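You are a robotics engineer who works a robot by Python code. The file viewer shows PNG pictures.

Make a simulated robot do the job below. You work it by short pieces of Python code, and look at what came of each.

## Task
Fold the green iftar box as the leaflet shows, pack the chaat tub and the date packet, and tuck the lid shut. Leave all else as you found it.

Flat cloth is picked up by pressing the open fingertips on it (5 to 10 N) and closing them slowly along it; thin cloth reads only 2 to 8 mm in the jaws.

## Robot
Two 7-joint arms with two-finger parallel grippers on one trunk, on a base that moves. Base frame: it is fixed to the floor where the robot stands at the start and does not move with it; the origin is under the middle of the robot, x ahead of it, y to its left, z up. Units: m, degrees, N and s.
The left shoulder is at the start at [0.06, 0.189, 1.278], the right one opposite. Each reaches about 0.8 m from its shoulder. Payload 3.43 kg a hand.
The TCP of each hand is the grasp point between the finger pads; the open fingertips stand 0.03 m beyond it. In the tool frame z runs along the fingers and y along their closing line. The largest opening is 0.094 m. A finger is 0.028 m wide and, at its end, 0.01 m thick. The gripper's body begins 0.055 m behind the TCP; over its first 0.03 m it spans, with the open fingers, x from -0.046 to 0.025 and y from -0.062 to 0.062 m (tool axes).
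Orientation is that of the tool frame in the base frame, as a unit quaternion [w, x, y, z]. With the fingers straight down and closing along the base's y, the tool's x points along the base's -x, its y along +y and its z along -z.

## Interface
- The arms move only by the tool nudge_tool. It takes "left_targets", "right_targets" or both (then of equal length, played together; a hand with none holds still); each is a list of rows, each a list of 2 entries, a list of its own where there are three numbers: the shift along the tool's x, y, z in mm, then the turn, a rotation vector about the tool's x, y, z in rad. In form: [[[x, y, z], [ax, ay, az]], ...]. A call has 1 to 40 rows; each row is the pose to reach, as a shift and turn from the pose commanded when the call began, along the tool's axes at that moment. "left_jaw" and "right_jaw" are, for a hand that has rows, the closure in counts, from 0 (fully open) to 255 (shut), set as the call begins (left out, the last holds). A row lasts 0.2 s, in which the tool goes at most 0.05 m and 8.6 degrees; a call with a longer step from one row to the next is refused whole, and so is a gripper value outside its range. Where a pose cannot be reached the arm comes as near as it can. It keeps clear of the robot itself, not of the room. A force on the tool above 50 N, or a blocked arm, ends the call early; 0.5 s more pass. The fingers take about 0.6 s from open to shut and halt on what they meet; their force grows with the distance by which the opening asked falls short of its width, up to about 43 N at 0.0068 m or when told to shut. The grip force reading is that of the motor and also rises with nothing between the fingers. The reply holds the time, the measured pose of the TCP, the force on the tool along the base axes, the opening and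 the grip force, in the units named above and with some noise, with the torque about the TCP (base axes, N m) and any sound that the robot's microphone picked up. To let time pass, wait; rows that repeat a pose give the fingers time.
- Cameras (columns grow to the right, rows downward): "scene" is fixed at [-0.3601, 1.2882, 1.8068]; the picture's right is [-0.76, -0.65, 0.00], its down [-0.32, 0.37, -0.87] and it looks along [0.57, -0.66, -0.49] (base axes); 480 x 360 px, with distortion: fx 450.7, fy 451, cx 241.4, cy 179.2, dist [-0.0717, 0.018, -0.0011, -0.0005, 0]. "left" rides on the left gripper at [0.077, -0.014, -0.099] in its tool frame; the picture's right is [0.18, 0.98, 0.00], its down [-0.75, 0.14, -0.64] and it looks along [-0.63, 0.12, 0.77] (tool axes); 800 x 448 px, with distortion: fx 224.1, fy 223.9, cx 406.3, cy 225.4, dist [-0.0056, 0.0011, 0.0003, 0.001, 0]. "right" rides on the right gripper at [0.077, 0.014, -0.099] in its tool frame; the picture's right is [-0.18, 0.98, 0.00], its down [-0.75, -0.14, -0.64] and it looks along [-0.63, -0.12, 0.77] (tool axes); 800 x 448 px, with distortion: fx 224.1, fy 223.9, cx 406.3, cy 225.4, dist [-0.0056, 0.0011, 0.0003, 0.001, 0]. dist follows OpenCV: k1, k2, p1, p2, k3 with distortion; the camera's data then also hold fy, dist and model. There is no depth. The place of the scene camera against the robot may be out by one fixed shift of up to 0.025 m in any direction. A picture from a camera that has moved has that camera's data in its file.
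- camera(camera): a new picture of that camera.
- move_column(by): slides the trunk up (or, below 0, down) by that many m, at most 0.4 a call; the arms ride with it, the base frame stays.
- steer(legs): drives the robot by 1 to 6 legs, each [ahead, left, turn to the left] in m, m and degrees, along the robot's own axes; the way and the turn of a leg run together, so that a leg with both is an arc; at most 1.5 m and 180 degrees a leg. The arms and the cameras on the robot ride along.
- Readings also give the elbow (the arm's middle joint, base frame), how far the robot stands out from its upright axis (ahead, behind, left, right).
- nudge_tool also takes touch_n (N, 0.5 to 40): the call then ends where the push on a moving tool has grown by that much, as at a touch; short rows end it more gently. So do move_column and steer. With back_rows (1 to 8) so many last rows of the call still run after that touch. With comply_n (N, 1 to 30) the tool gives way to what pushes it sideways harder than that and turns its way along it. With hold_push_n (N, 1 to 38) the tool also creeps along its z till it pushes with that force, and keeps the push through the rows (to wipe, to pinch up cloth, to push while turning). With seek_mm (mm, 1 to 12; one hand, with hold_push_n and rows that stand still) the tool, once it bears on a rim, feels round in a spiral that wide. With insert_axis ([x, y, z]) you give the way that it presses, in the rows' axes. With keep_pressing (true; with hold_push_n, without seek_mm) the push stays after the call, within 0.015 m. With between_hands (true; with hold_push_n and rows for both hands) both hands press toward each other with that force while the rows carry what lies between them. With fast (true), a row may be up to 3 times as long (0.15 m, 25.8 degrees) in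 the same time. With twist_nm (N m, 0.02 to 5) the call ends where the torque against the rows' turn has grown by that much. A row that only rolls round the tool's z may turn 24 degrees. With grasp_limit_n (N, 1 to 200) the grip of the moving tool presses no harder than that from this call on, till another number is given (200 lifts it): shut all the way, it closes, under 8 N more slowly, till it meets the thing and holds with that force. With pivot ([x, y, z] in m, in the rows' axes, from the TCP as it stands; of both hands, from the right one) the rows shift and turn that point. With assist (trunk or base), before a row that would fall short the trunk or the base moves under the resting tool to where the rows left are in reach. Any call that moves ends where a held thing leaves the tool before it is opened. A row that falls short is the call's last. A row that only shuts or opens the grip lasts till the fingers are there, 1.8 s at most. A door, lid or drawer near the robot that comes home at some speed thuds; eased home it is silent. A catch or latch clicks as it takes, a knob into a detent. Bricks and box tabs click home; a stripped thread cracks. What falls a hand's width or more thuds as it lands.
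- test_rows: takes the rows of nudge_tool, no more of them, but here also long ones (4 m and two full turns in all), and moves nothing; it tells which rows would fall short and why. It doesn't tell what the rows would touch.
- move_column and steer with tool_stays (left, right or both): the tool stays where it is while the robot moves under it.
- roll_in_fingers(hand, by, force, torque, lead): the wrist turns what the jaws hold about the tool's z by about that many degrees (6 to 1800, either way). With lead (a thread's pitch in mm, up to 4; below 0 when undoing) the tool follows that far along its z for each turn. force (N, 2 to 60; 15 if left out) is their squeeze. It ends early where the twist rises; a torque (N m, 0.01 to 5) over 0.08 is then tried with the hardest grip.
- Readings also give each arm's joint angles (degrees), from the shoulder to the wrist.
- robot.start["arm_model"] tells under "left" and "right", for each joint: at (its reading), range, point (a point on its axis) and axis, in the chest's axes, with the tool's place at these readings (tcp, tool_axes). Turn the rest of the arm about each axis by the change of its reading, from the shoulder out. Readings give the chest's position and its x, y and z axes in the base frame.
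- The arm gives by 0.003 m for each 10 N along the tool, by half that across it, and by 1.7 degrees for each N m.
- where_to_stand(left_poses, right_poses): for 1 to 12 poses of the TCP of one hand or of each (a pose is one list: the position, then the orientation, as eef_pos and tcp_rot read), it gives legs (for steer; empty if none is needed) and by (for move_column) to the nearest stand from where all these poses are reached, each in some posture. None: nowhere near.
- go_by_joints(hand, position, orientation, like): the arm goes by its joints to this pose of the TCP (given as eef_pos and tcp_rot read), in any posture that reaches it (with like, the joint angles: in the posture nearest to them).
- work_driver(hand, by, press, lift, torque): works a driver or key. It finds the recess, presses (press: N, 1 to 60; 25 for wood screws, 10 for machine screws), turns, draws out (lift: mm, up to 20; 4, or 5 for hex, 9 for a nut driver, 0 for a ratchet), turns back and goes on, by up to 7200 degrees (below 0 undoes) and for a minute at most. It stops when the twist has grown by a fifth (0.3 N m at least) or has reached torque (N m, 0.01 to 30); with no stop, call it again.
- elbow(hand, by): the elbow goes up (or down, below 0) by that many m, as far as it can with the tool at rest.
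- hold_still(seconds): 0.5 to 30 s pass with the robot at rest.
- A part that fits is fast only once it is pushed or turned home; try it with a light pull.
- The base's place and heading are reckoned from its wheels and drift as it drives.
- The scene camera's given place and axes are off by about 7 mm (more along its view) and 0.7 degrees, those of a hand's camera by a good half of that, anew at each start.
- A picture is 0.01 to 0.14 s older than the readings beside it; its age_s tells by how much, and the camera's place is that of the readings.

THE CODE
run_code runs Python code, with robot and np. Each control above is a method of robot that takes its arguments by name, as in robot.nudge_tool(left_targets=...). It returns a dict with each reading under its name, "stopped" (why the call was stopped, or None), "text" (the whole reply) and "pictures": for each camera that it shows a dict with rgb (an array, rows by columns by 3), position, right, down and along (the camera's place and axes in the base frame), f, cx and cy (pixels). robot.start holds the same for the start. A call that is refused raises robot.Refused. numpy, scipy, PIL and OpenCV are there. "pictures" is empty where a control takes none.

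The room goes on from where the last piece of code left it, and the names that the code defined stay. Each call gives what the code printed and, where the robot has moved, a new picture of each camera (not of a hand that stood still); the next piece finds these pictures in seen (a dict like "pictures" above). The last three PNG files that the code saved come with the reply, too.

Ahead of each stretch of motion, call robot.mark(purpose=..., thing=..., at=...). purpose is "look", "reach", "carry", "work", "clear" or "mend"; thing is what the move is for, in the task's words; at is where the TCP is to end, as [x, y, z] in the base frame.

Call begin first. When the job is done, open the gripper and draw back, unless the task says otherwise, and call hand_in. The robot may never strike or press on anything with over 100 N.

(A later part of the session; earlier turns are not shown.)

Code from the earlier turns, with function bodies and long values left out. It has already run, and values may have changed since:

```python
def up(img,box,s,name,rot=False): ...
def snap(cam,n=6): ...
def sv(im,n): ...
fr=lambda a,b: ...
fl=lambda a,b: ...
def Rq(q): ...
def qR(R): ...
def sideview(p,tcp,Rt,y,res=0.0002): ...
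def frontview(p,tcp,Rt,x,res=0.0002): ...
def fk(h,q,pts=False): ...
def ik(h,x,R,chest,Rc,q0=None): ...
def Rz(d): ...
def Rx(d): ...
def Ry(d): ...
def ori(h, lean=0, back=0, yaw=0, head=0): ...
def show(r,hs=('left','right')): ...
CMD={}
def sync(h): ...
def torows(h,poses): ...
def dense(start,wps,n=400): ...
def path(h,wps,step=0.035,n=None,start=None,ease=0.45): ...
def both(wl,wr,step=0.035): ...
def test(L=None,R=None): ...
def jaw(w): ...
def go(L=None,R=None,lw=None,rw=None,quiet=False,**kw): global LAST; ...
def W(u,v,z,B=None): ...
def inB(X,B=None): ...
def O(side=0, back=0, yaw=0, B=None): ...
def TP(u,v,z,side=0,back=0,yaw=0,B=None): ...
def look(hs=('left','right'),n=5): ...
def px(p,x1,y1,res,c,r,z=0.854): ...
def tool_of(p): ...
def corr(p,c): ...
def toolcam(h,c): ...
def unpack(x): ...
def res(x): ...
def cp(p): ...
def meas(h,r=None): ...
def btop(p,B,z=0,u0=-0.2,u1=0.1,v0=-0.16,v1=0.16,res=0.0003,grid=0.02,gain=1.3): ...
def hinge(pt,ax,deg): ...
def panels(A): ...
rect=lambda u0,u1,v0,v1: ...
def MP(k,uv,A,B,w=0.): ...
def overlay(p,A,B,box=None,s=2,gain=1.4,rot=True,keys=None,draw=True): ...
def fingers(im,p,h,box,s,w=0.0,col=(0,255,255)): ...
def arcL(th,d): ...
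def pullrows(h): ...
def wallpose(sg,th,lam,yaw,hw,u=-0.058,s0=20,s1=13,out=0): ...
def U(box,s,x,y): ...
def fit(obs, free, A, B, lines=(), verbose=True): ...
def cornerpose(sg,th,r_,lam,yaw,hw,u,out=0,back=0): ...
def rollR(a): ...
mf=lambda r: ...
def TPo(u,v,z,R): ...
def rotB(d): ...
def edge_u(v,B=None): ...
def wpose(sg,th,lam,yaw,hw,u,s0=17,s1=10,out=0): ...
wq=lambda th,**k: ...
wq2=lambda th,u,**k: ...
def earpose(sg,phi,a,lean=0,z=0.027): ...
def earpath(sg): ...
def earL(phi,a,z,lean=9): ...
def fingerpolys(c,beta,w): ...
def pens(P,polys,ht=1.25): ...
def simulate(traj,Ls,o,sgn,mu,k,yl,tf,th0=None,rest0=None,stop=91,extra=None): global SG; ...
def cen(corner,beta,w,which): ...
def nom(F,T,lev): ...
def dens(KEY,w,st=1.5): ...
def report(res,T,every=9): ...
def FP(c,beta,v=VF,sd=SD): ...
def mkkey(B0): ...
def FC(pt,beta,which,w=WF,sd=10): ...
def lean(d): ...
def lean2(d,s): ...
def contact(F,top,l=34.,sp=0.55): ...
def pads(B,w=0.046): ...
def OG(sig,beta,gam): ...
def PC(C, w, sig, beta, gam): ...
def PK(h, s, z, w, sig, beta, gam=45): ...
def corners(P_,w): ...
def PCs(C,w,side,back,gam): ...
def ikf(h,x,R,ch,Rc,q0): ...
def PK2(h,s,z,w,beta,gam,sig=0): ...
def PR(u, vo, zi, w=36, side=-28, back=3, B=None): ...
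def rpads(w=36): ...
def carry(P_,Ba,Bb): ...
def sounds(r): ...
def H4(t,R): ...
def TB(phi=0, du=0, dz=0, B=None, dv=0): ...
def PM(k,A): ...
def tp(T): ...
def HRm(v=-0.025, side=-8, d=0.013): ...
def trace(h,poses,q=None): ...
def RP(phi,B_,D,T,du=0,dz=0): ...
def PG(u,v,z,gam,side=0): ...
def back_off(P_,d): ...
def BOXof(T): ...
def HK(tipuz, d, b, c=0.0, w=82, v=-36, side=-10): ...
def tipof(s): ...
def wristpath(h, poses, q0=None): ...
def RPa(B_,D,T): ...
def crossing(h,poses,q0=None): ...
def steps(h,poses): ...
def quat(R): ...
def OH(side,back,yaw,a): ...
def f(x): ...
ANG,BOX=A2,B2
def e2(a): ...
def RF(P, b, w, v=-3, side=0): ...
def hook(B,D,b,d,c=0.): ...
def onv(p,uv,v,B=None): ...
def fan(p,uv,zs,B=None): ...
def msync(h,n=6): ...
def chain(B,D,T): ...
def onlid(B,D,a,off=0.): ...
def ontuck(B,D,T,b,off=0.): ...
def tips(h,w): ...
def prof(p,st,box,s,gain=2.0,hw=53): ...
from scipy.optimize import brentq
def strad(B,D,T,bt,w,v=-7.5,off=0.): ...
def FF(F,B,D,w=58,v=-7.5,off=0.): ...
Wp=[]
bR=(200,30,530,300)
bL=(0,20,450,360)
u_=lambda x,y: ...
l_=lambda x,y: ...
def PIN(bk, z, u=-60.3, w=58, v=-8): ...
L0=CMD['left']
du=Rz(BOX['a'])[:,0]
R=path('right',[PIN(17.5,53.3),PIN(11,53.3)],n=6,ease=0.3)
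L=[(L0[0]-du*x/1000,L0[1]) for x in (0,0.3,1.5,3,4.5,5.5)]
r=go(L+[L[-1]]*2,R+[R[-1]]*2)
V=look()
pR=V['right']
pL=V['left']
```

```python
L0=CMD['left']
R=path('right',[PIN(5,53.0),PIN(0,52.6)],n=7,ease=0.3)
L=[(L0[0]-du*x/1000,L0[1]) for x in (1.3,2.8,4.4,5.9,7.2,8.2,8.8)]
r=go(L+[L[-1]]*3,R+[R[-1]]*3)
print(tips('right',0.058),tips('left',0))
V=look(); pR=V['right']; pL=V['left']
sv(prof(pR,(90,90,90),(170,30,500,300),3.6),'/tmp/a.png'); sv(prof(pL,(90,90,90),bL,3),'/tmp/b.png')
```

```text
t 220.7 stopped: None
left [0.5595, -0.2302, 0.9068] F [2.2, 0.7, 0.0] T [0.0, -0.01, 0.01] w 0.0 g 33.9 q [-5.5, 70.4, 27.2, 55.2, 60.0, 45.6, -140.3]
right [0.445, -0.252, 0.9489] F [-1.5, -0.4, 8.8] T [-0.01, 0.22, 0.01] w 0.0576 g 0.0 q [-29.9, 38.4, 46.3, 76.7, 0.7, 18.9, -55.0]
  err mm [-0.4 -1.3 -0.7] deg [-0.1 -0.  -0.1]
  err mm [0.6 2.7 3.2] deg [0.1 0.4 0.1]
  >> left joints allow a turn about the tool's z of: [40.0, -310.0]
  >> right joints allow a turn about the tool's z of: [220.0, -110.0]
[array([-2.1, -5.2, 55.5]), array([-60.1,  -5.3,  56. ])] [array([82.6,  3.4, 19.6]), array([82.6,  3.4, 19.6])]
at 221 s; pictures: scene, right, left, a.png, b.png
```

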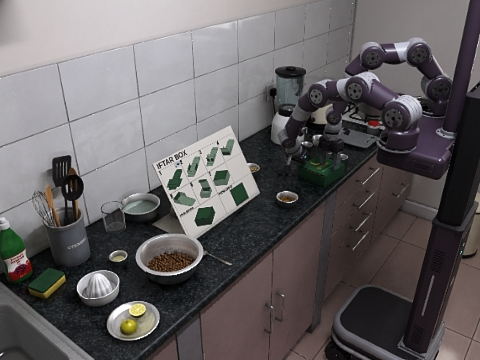

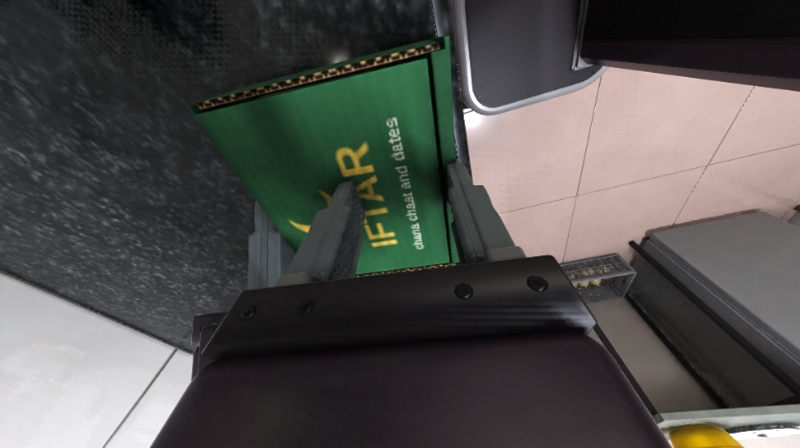

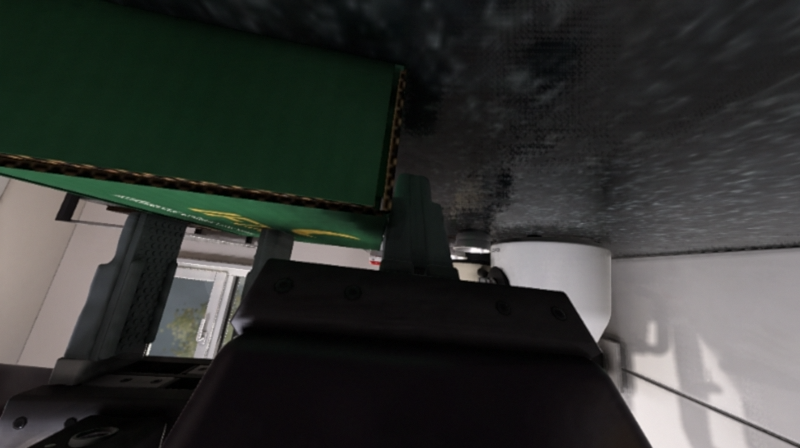

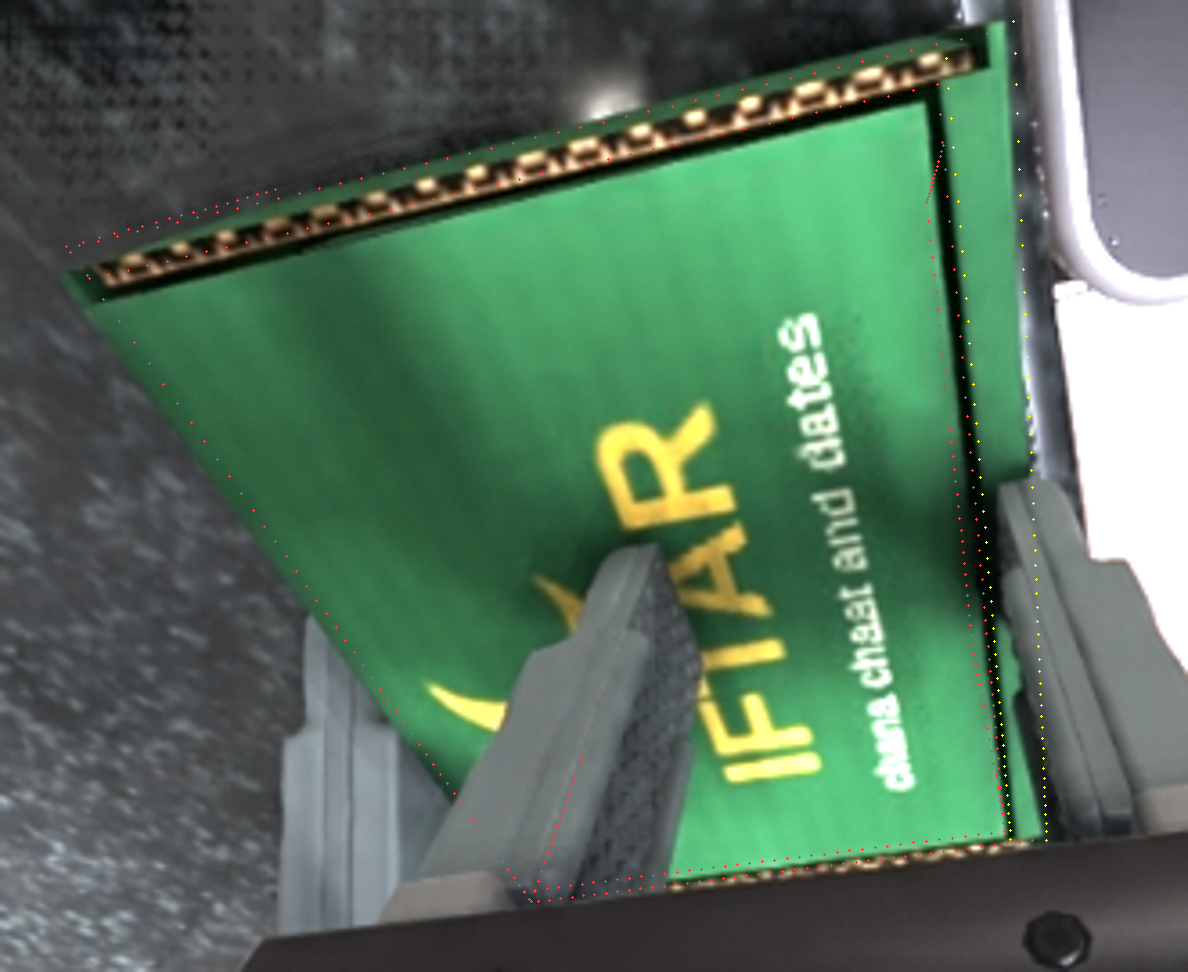

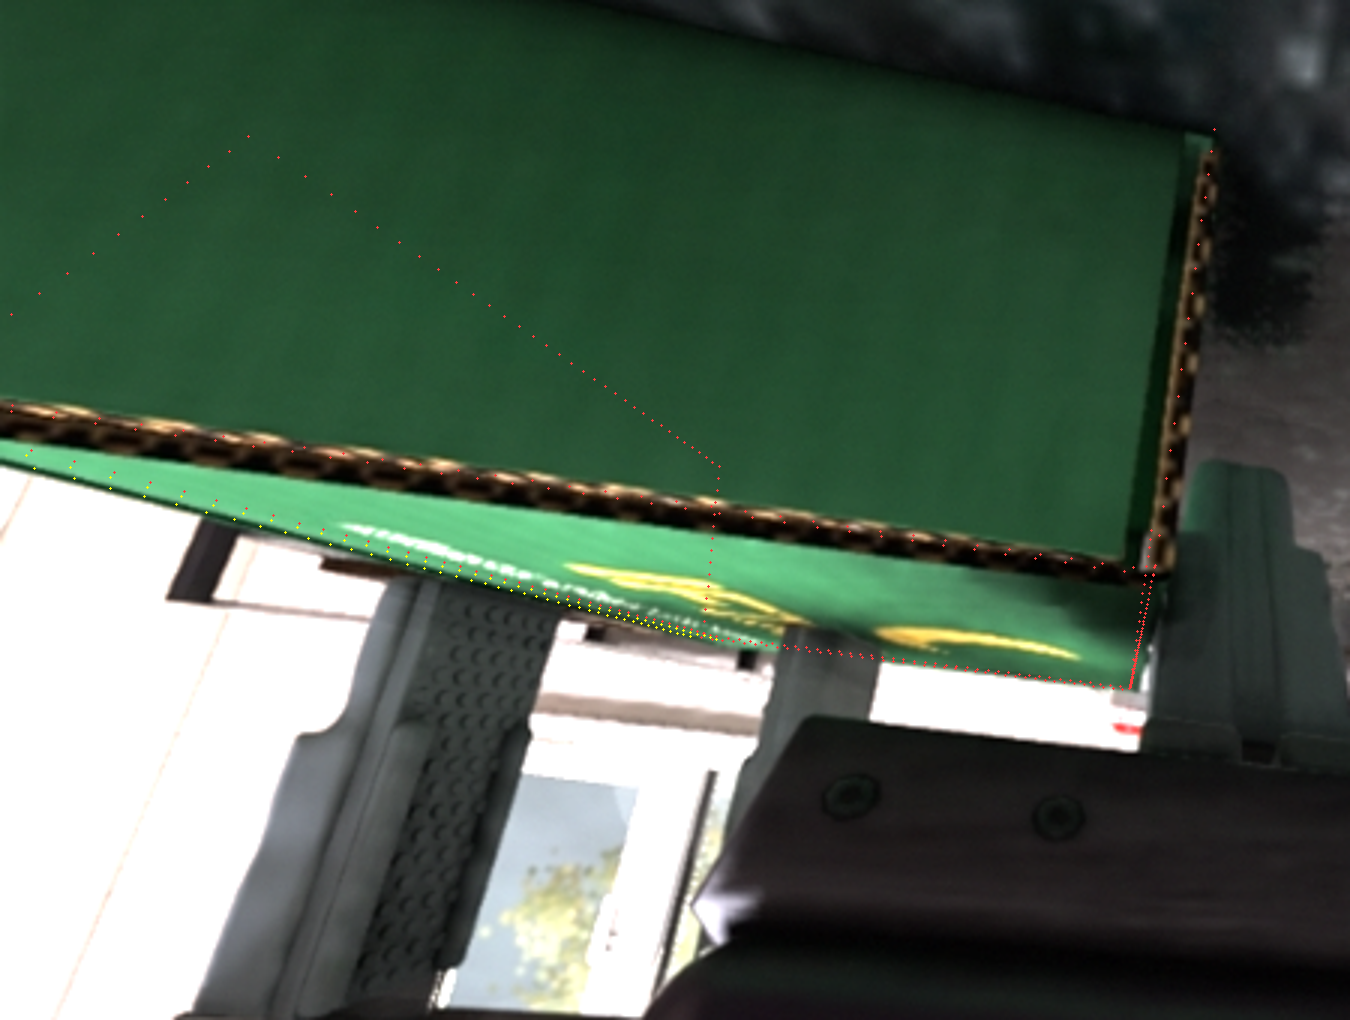

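```python
L0=CMD['left']
R=path('right',[PIN(-1.0,52.3)],n=3)
L=[(L0[0]-du*x/1000,L0[1]) for x in (0.6,1.2,1.8)]
r=go(L+[L[-1]]*3,R+[R[-1]]*3)
for i in range(2):
    h=robot.hold_still(seconds=2); print(h['clock'],h['left_force'],h['right_force'],h['right_wrist_torque'],[l for l in h['text'].split('\n') if 'heard' in l])
print(tips('right',0.058),tips('left',0))
V=look(); pR=V['right']; pL=V['left']
sv(prof(pR,(90,90,90),(170,30,500,300),3.6),'/tmp/a.png'); sv(prof(pL,(90,90,90),bL,3),'/tmp/b.png')
```

```text
t 222.0 stopped: None
left [0.5593, -0.2301, 0.9074] F [3.2, 0.4, -0.8] T [0.01, 0.01, -0.02] w 0.0 g 33.7 q [-5.5, 69.9, 27.5, 55.5, 60.2, 45.4, -140.6]
right [0.4447, -0.251, 0.9481] F [-1.9, -2.7, 11.1] T [-0.01, 0.25, 0.0] w 0.0576 g 0.0 q [-29.7, 39.0, 45.8, 76.1, 1.7, 20.0, -56.2]
  err mm [ 2.4 -0.1  0.9] deg [ 0.1 -0.2 -0. ]
  err mm [-0.6  1.6  4.1] deg [-0.   0.1  0.2]
  >> left joints allow a turn about the tool's z of: [40.0, -310.0]
  >> right joints allow a turn about the tool's z of: [220.0, -110.0]
224.0 [2.8, 1.1, -1.4] [-1.6, -2.6, 8.9] [-0.04, 0.29, 0.05] []
226.0 [2.1, 1.0, -0.3] [-1.9, -3.0, 9.7] [-0.03, 0.33, 0.02] []
[array([-3.1, -6.3, 55.2]), array([-61. ,  -6.5,  56.4])] [array([83.4,  5. , 21. ]), array([83.4,  5. , 21. ])]
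at 226 s; pictures: scene, a.png, b.png
```

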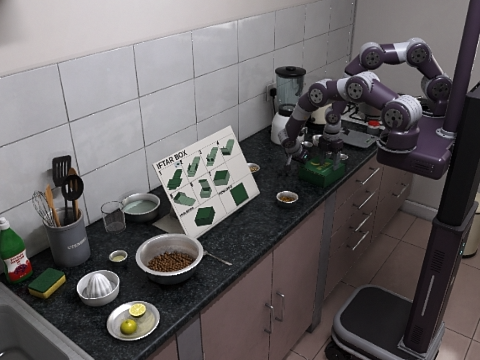

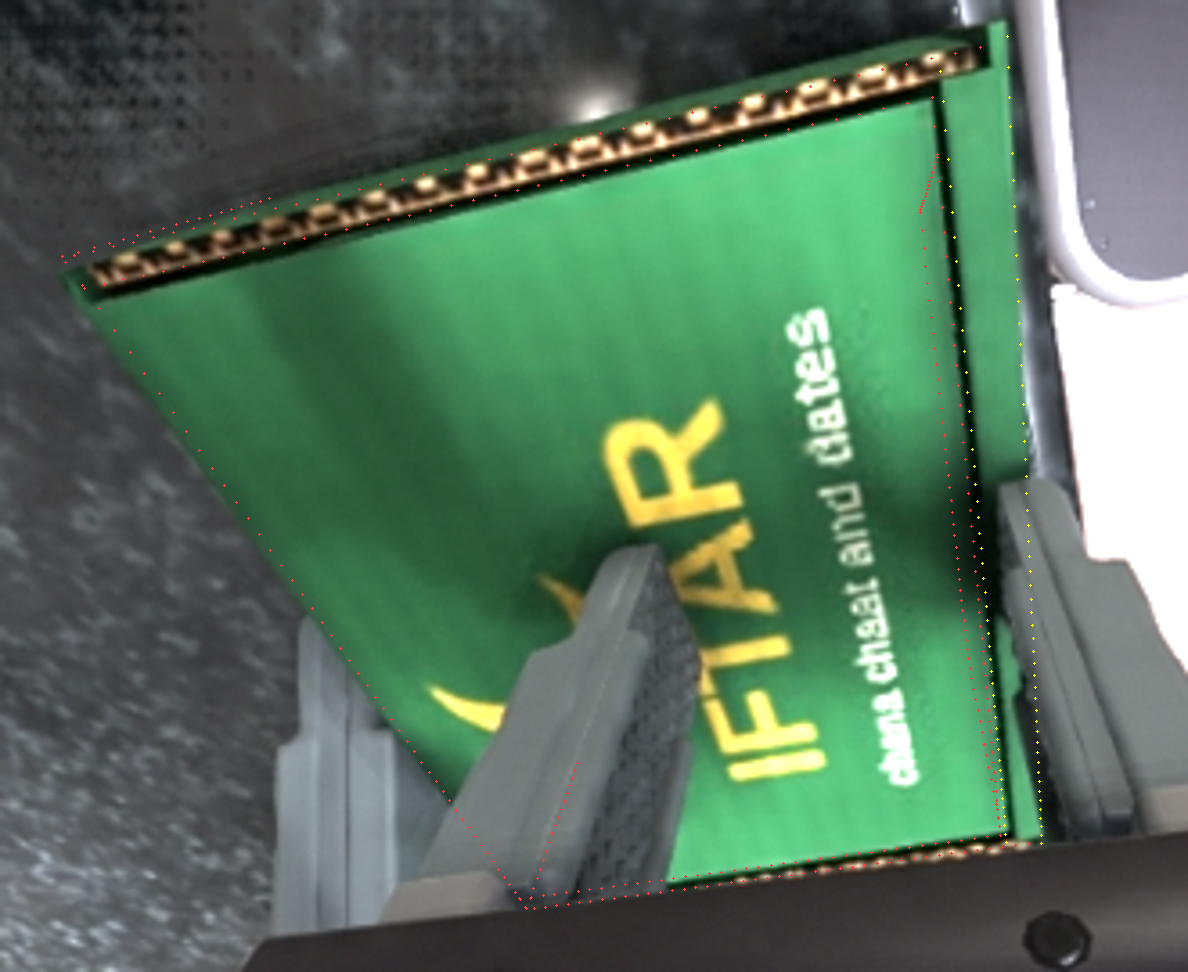

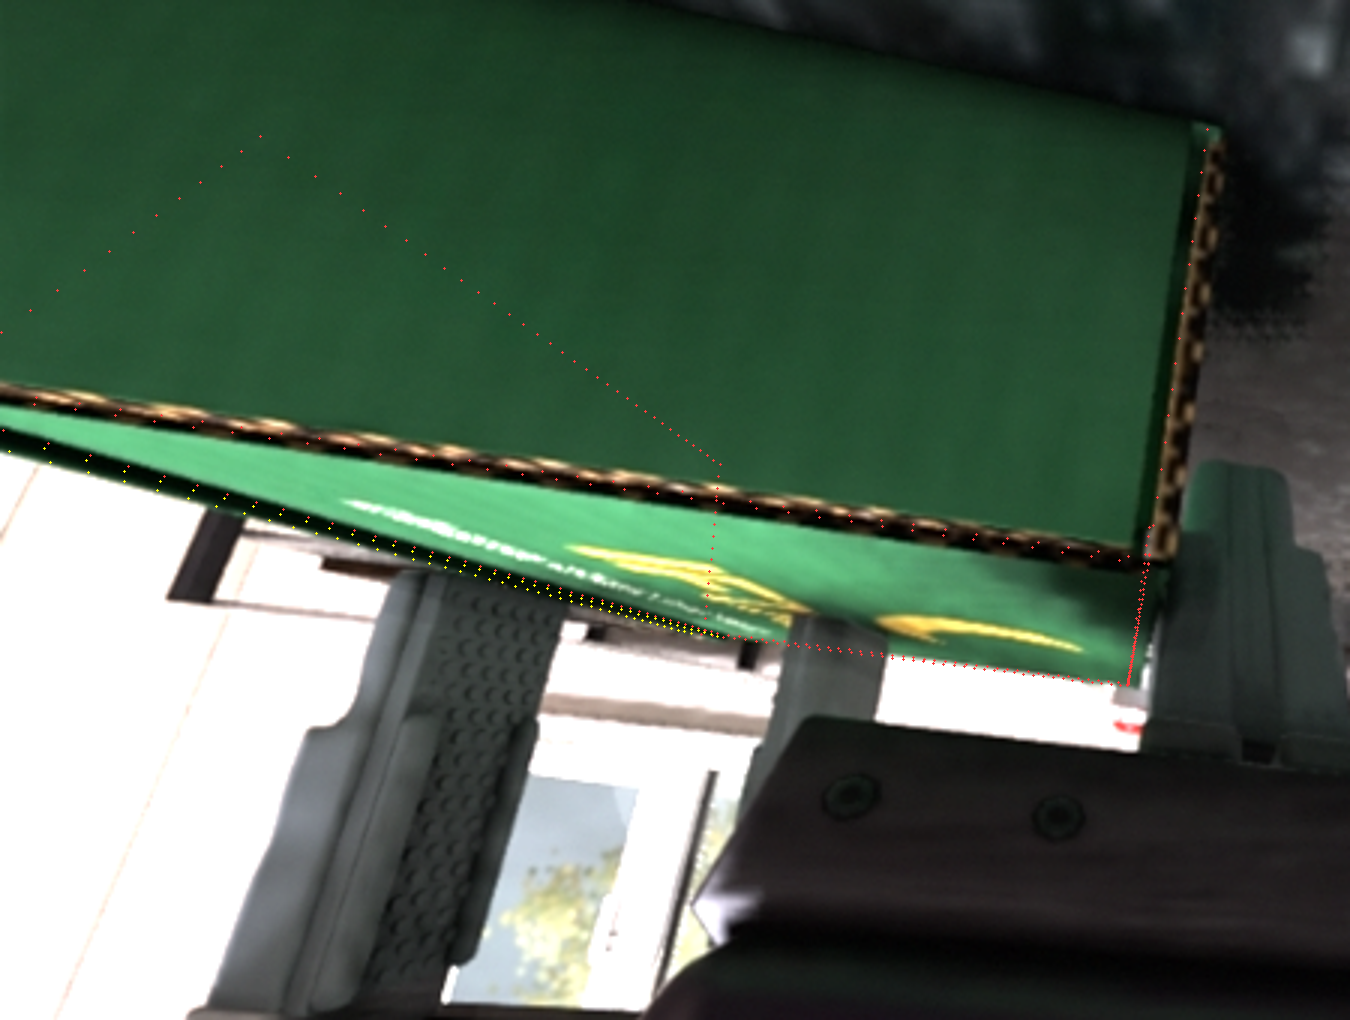

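```python
L0=CMD['left']; R0=CMD['right']
L=[(L0[0]+du*x/1000+np.array([0,0.3,0.2])*x/1000,L0[1]) for x in (2,5,9,13,17,20,21,21)]
R=[(R0[0]+[0,0,x/1000],R0[1]) for x in (0,0.5,1.5,3.5,6,9,12,14)]
robot.mark(purpose='clear',thing='green iftar box',at=R[-1][0].round(3).tolist())
r=go(L+[L[-1]]*2,R+[R[-1]]*2)
print(tips('right',0.058),tips('left',0))
V=look(); pR=V['right']; pL=V['left']
sv(prof(pR,(90,90,90),(170,30,500,300),3.6),'/tmp/a.png'); sv(prof(pL,(90,90,90),bL,3),'/tmp/b.png')
```

```text
t 228.1 stopped: None
left [0.58, -0.2244, 0.9118] F [-0.3, 0.4, 1.3] T [0.02, 0.02, 0.02] w 0.0 g 33.2 q [-4.7, 73.4, 23.3, 51.7, 56.1, 48.1, -135.7]
right [0.4458, -0.2518, 0.9575] F [-0.6, 0.1, -0.6] T [0.01, -0.01, -0.02] w 0.0578 g 0.1 q [-29.8, 36.8, 45.9, 77.7, 1.0, 20.1, -55.4]
  err mm [ 1.6 -0.4  0.4] deg [ 0.  -0.  -0.2]
  err mm [-0.4  1.8 -0.5] deg [ 0.  -0.3  0.2]
  >> left joints allow a turn about the tool's z of: [40.0, -310.0]
  >> right joints allow a turn about the tool's z of: [220.0, -110.0]
[array([-2.7, -6.1, 64.9]), array([-60.7,  -6.3,  65.7])] [array([103.3,  10.8,  24.9]), array([103.3,  10.8,  24.9])]
at 228 s; pictures: scene, right, left, a.png, b.png
```

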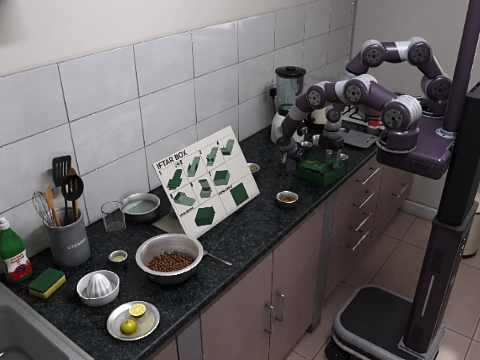

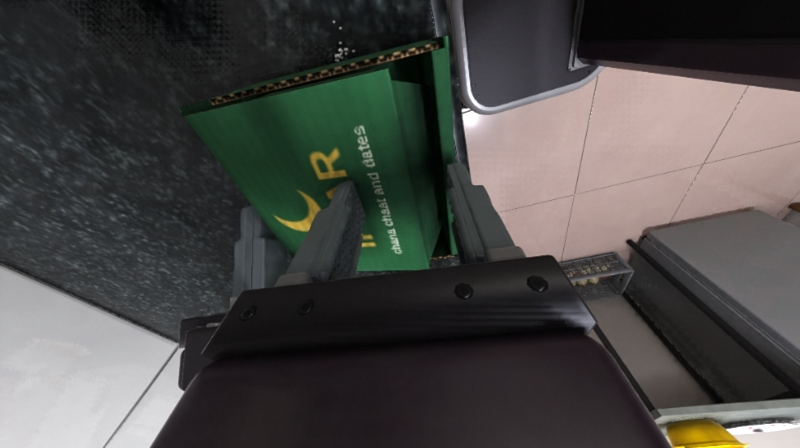

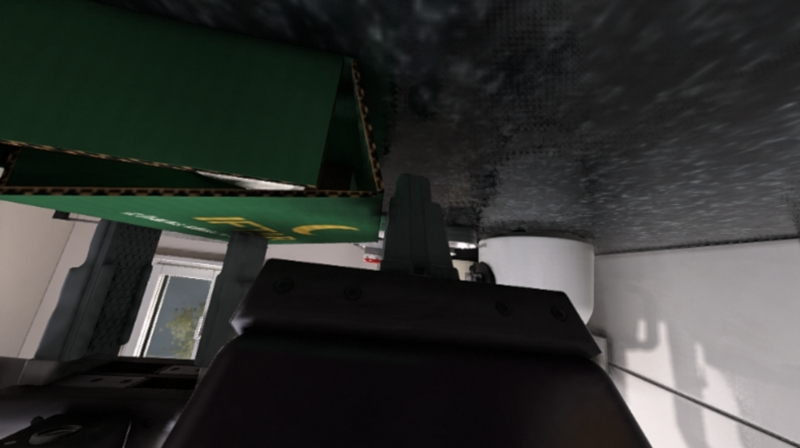

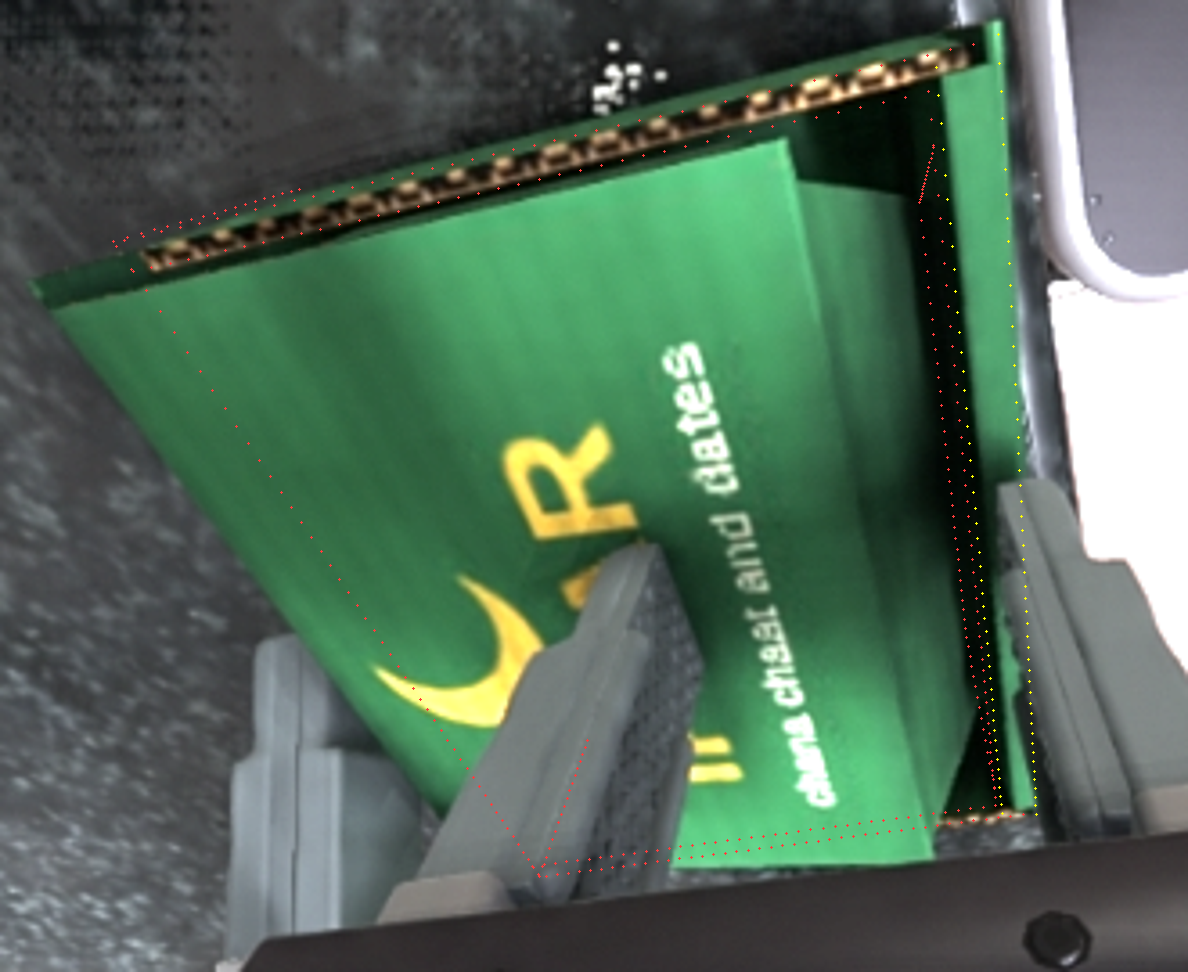

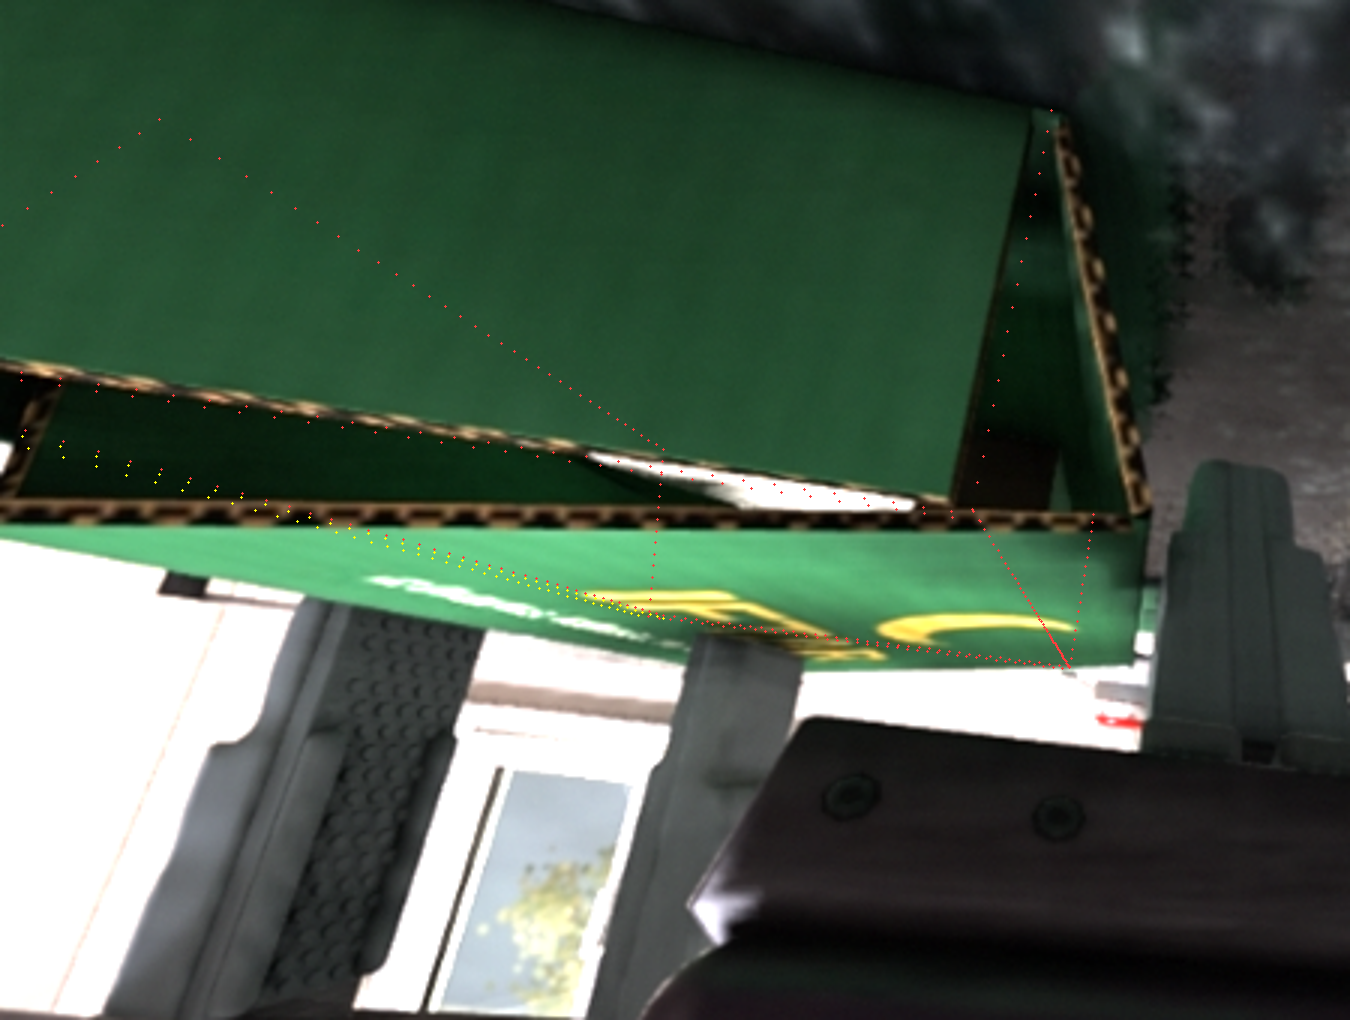

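```python
l_=lambda x,y:U(bL,3,x,y); b4=(170,30,500,300); u_=lambda x,y:U(b4,3.6,x,y)
print('L lid edge',onv(pL,[l_(1130,520),l_(5,512)],72.5),'back',onv(pL,[l_(1063,125),l_(1140,505)],76.7),'side',onv(pL,[l_(950,500),l_(1031,115),l_(5,366)],77.5),'tuck',onv(pL,[l_(10,485),l_(48,385)],63))
print('corner',fan(pR,[u_(786,138),u_(933,860)],[70,74]),'tuck edge',fan(pR,[u_(910,196),u_(975,715)],[25,35,45]))
p16=snap('right',30); p16['hand']='right'
g=(np.clip(p16['rgb']/255.,0,1)**0.42*330).clip(0,255).astype(np.uint8)
up(g,(370,25,470,125),10,'/tmp/a.png'); up(g,(390,190,480,280),10,'/tmp/b.png')
p17=snap('left',30); g=(np.clip(p17['rgb']/255.,0,1)**0.42*330).clip(0,255).astype(np.uint8); up(g,(0,120,330,270),4,'/tmp/c.png')
print(robot.camera(camera='scene')['clock'] if 'clock' in robot.camera(camera='scene') else '')
```

```text
L lid edge [[ 83.8  51.5]
 [-24.1  68.1]] back [[68.3  1.8]
 [84.8 51. ]] side [[ 64.2  54.1]
 [ 64.4   2.2]
 [-22.6  54.9]] tuck [[-38.1  63.8]
 [-39.4  51.8]]
corner [[[-37.1, -71.9, 70.0], [-39.4, 71.6, 70.0]], [[-37.4, -72.1, 74.0], [-39.6, 66.7, 74.0]]] tuck edge [[[-54.0, -56.6, 25.0], [-55.7, 67.7, 25.0]], [[-53.5, -58.0, 35.0], [-55.0, 58.9, 35.0]], [[-53.0, -59.4, 45.0], [-54.4, 50.1, 45.0]]]
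at 228 s; pictures: a.png, b.png, c.png
```

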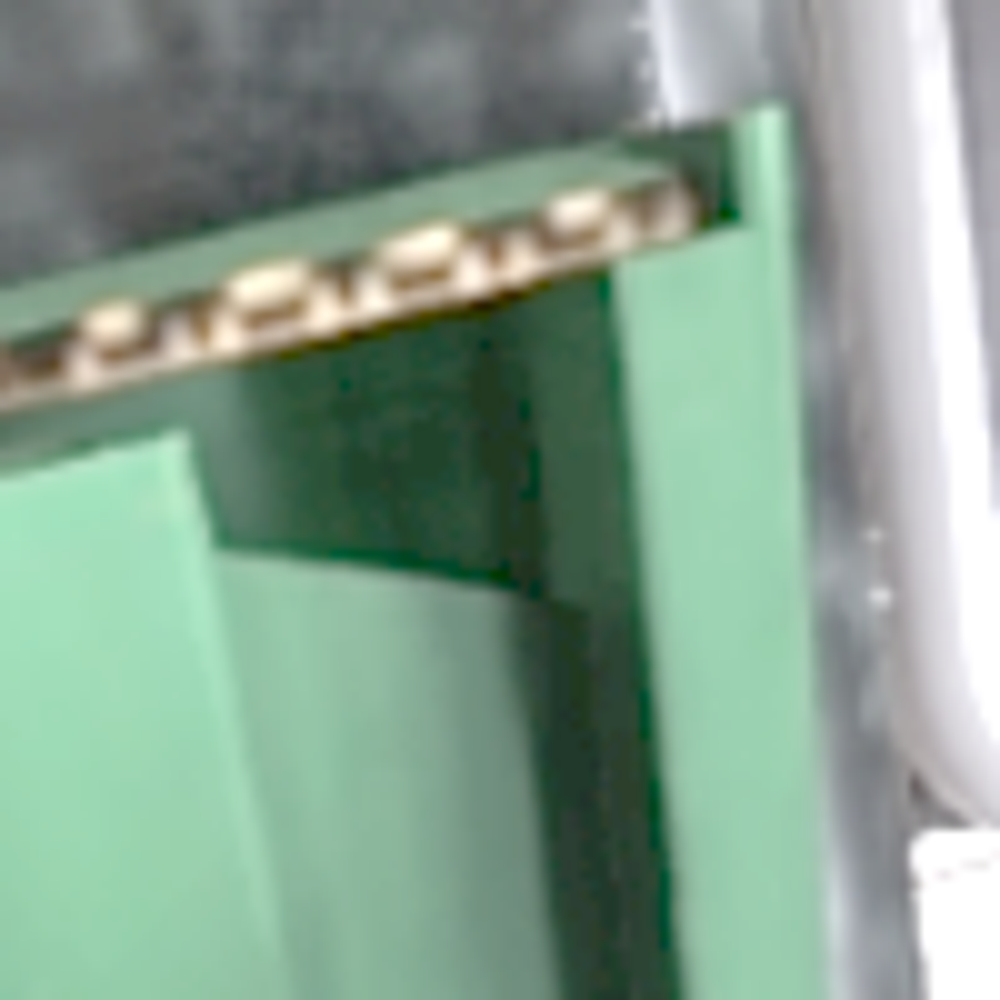

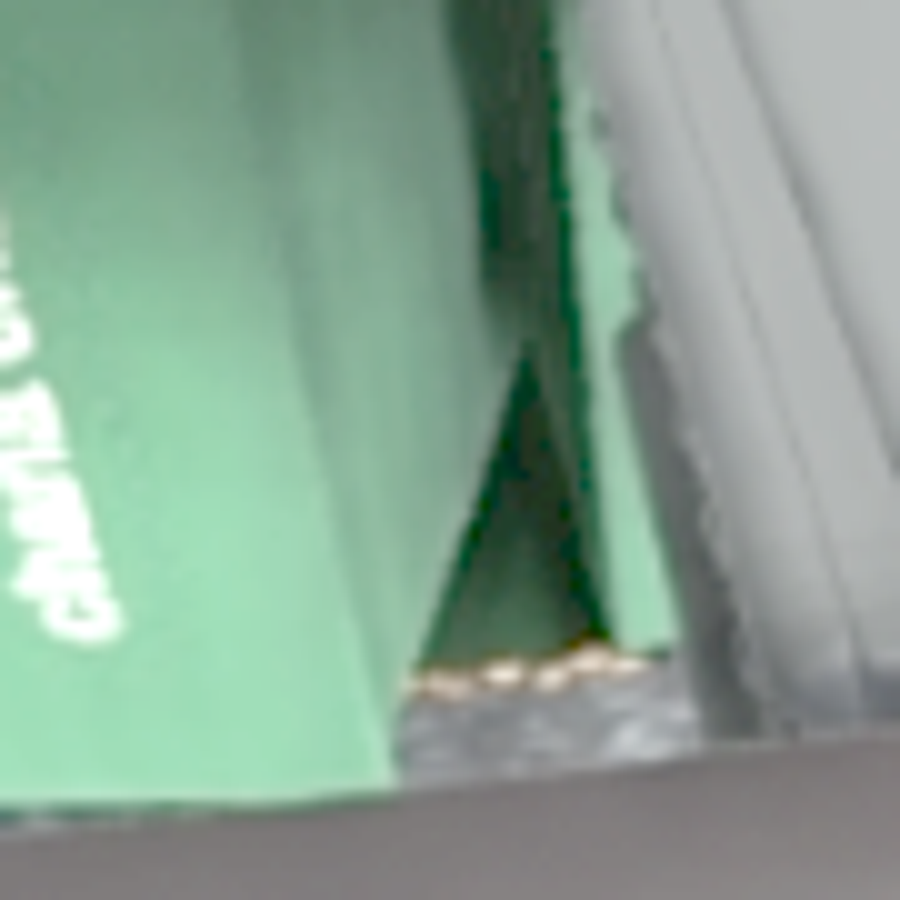

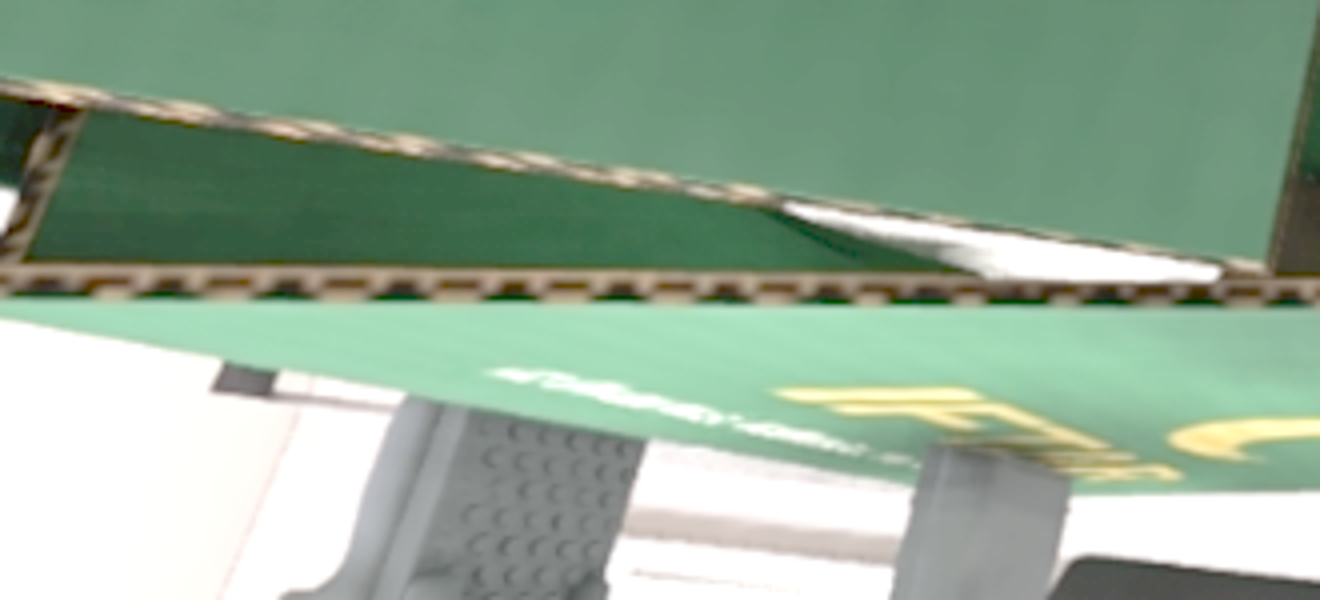

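```python
LP=(L0[0]-du*0.0012,L0[1])
R=path('right',[PIN(8.5,55),PIN(8,53)],n=4,ease=0.2)+path('right',[PIN(2,52.4),PIN(-3.6,51.8)],n=9,start=PIN(8,53),ease=0.3)
Lc=CMD['left']; fr=[0.03,0.06,0.1,0.14,0.28,0.42,0.56,0.7,0.82,0.91,0.97,1,1]
L=[(Lc[0]+(LP[0]-Lc[0])*f_,Lc[1]) for f_ in fr]
robot.mark(purpose='mend',thing='lid of the iftar box',at=R[-1][0].round(3).tolist())
r=go(L+[L[-1]]*3,R+[R[-1]]*3)
print(tips('right',0.058),tips('left',0))
V=look(); pR=V['right']; pL=V['left']
sv(prof(pR,(90,90,90),(170,30,500,300),3.6),'/tmp/a.png'); sv(prof(pL,(90,90,90),bL,3),'/tmp/b.png')
```

```text
t 231.4 stopped: None
left [0.5596, -0.2304, 0.9084] F [4.0, -0.2, -1.0] T [0.0, 0.04, 0.01] w 0.0 g 33.1 q [-5.5, 69.6, 28.0, 55.4, 60.3, 45.3, -140.8]
right [0.447, -0.2517, 0.9466] F [-2.7, -0.9, 13.4] T [-0.1, 0.17, -0.02] w 0.0577 g 0.1 q [-28.7, 41.8, 42.2, 76.6, 5.1, 22.4, -60.6]
  err mm [ 2.7 -0.7 -0.3] deg [-0.  -0.2 -0.1]
  err mm [1.3 0.8 2.3] deg [ 0.  -0.1  0.3]
  >> left joints allow a turn about the tool's z of: [40.0, -310.0]
  >> right joints allow a turn about the tool's z of: [230.0, -110.0]
[array([-1.1, -6.9, 50.5]), array([-59. ,  -7.2,  54.1])] [array([82.7,  4.3, 20. ]), array([82.7,  4.3, 20. ])]
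at 231 s; pictures: scene, right, left, a.png, b.png
```

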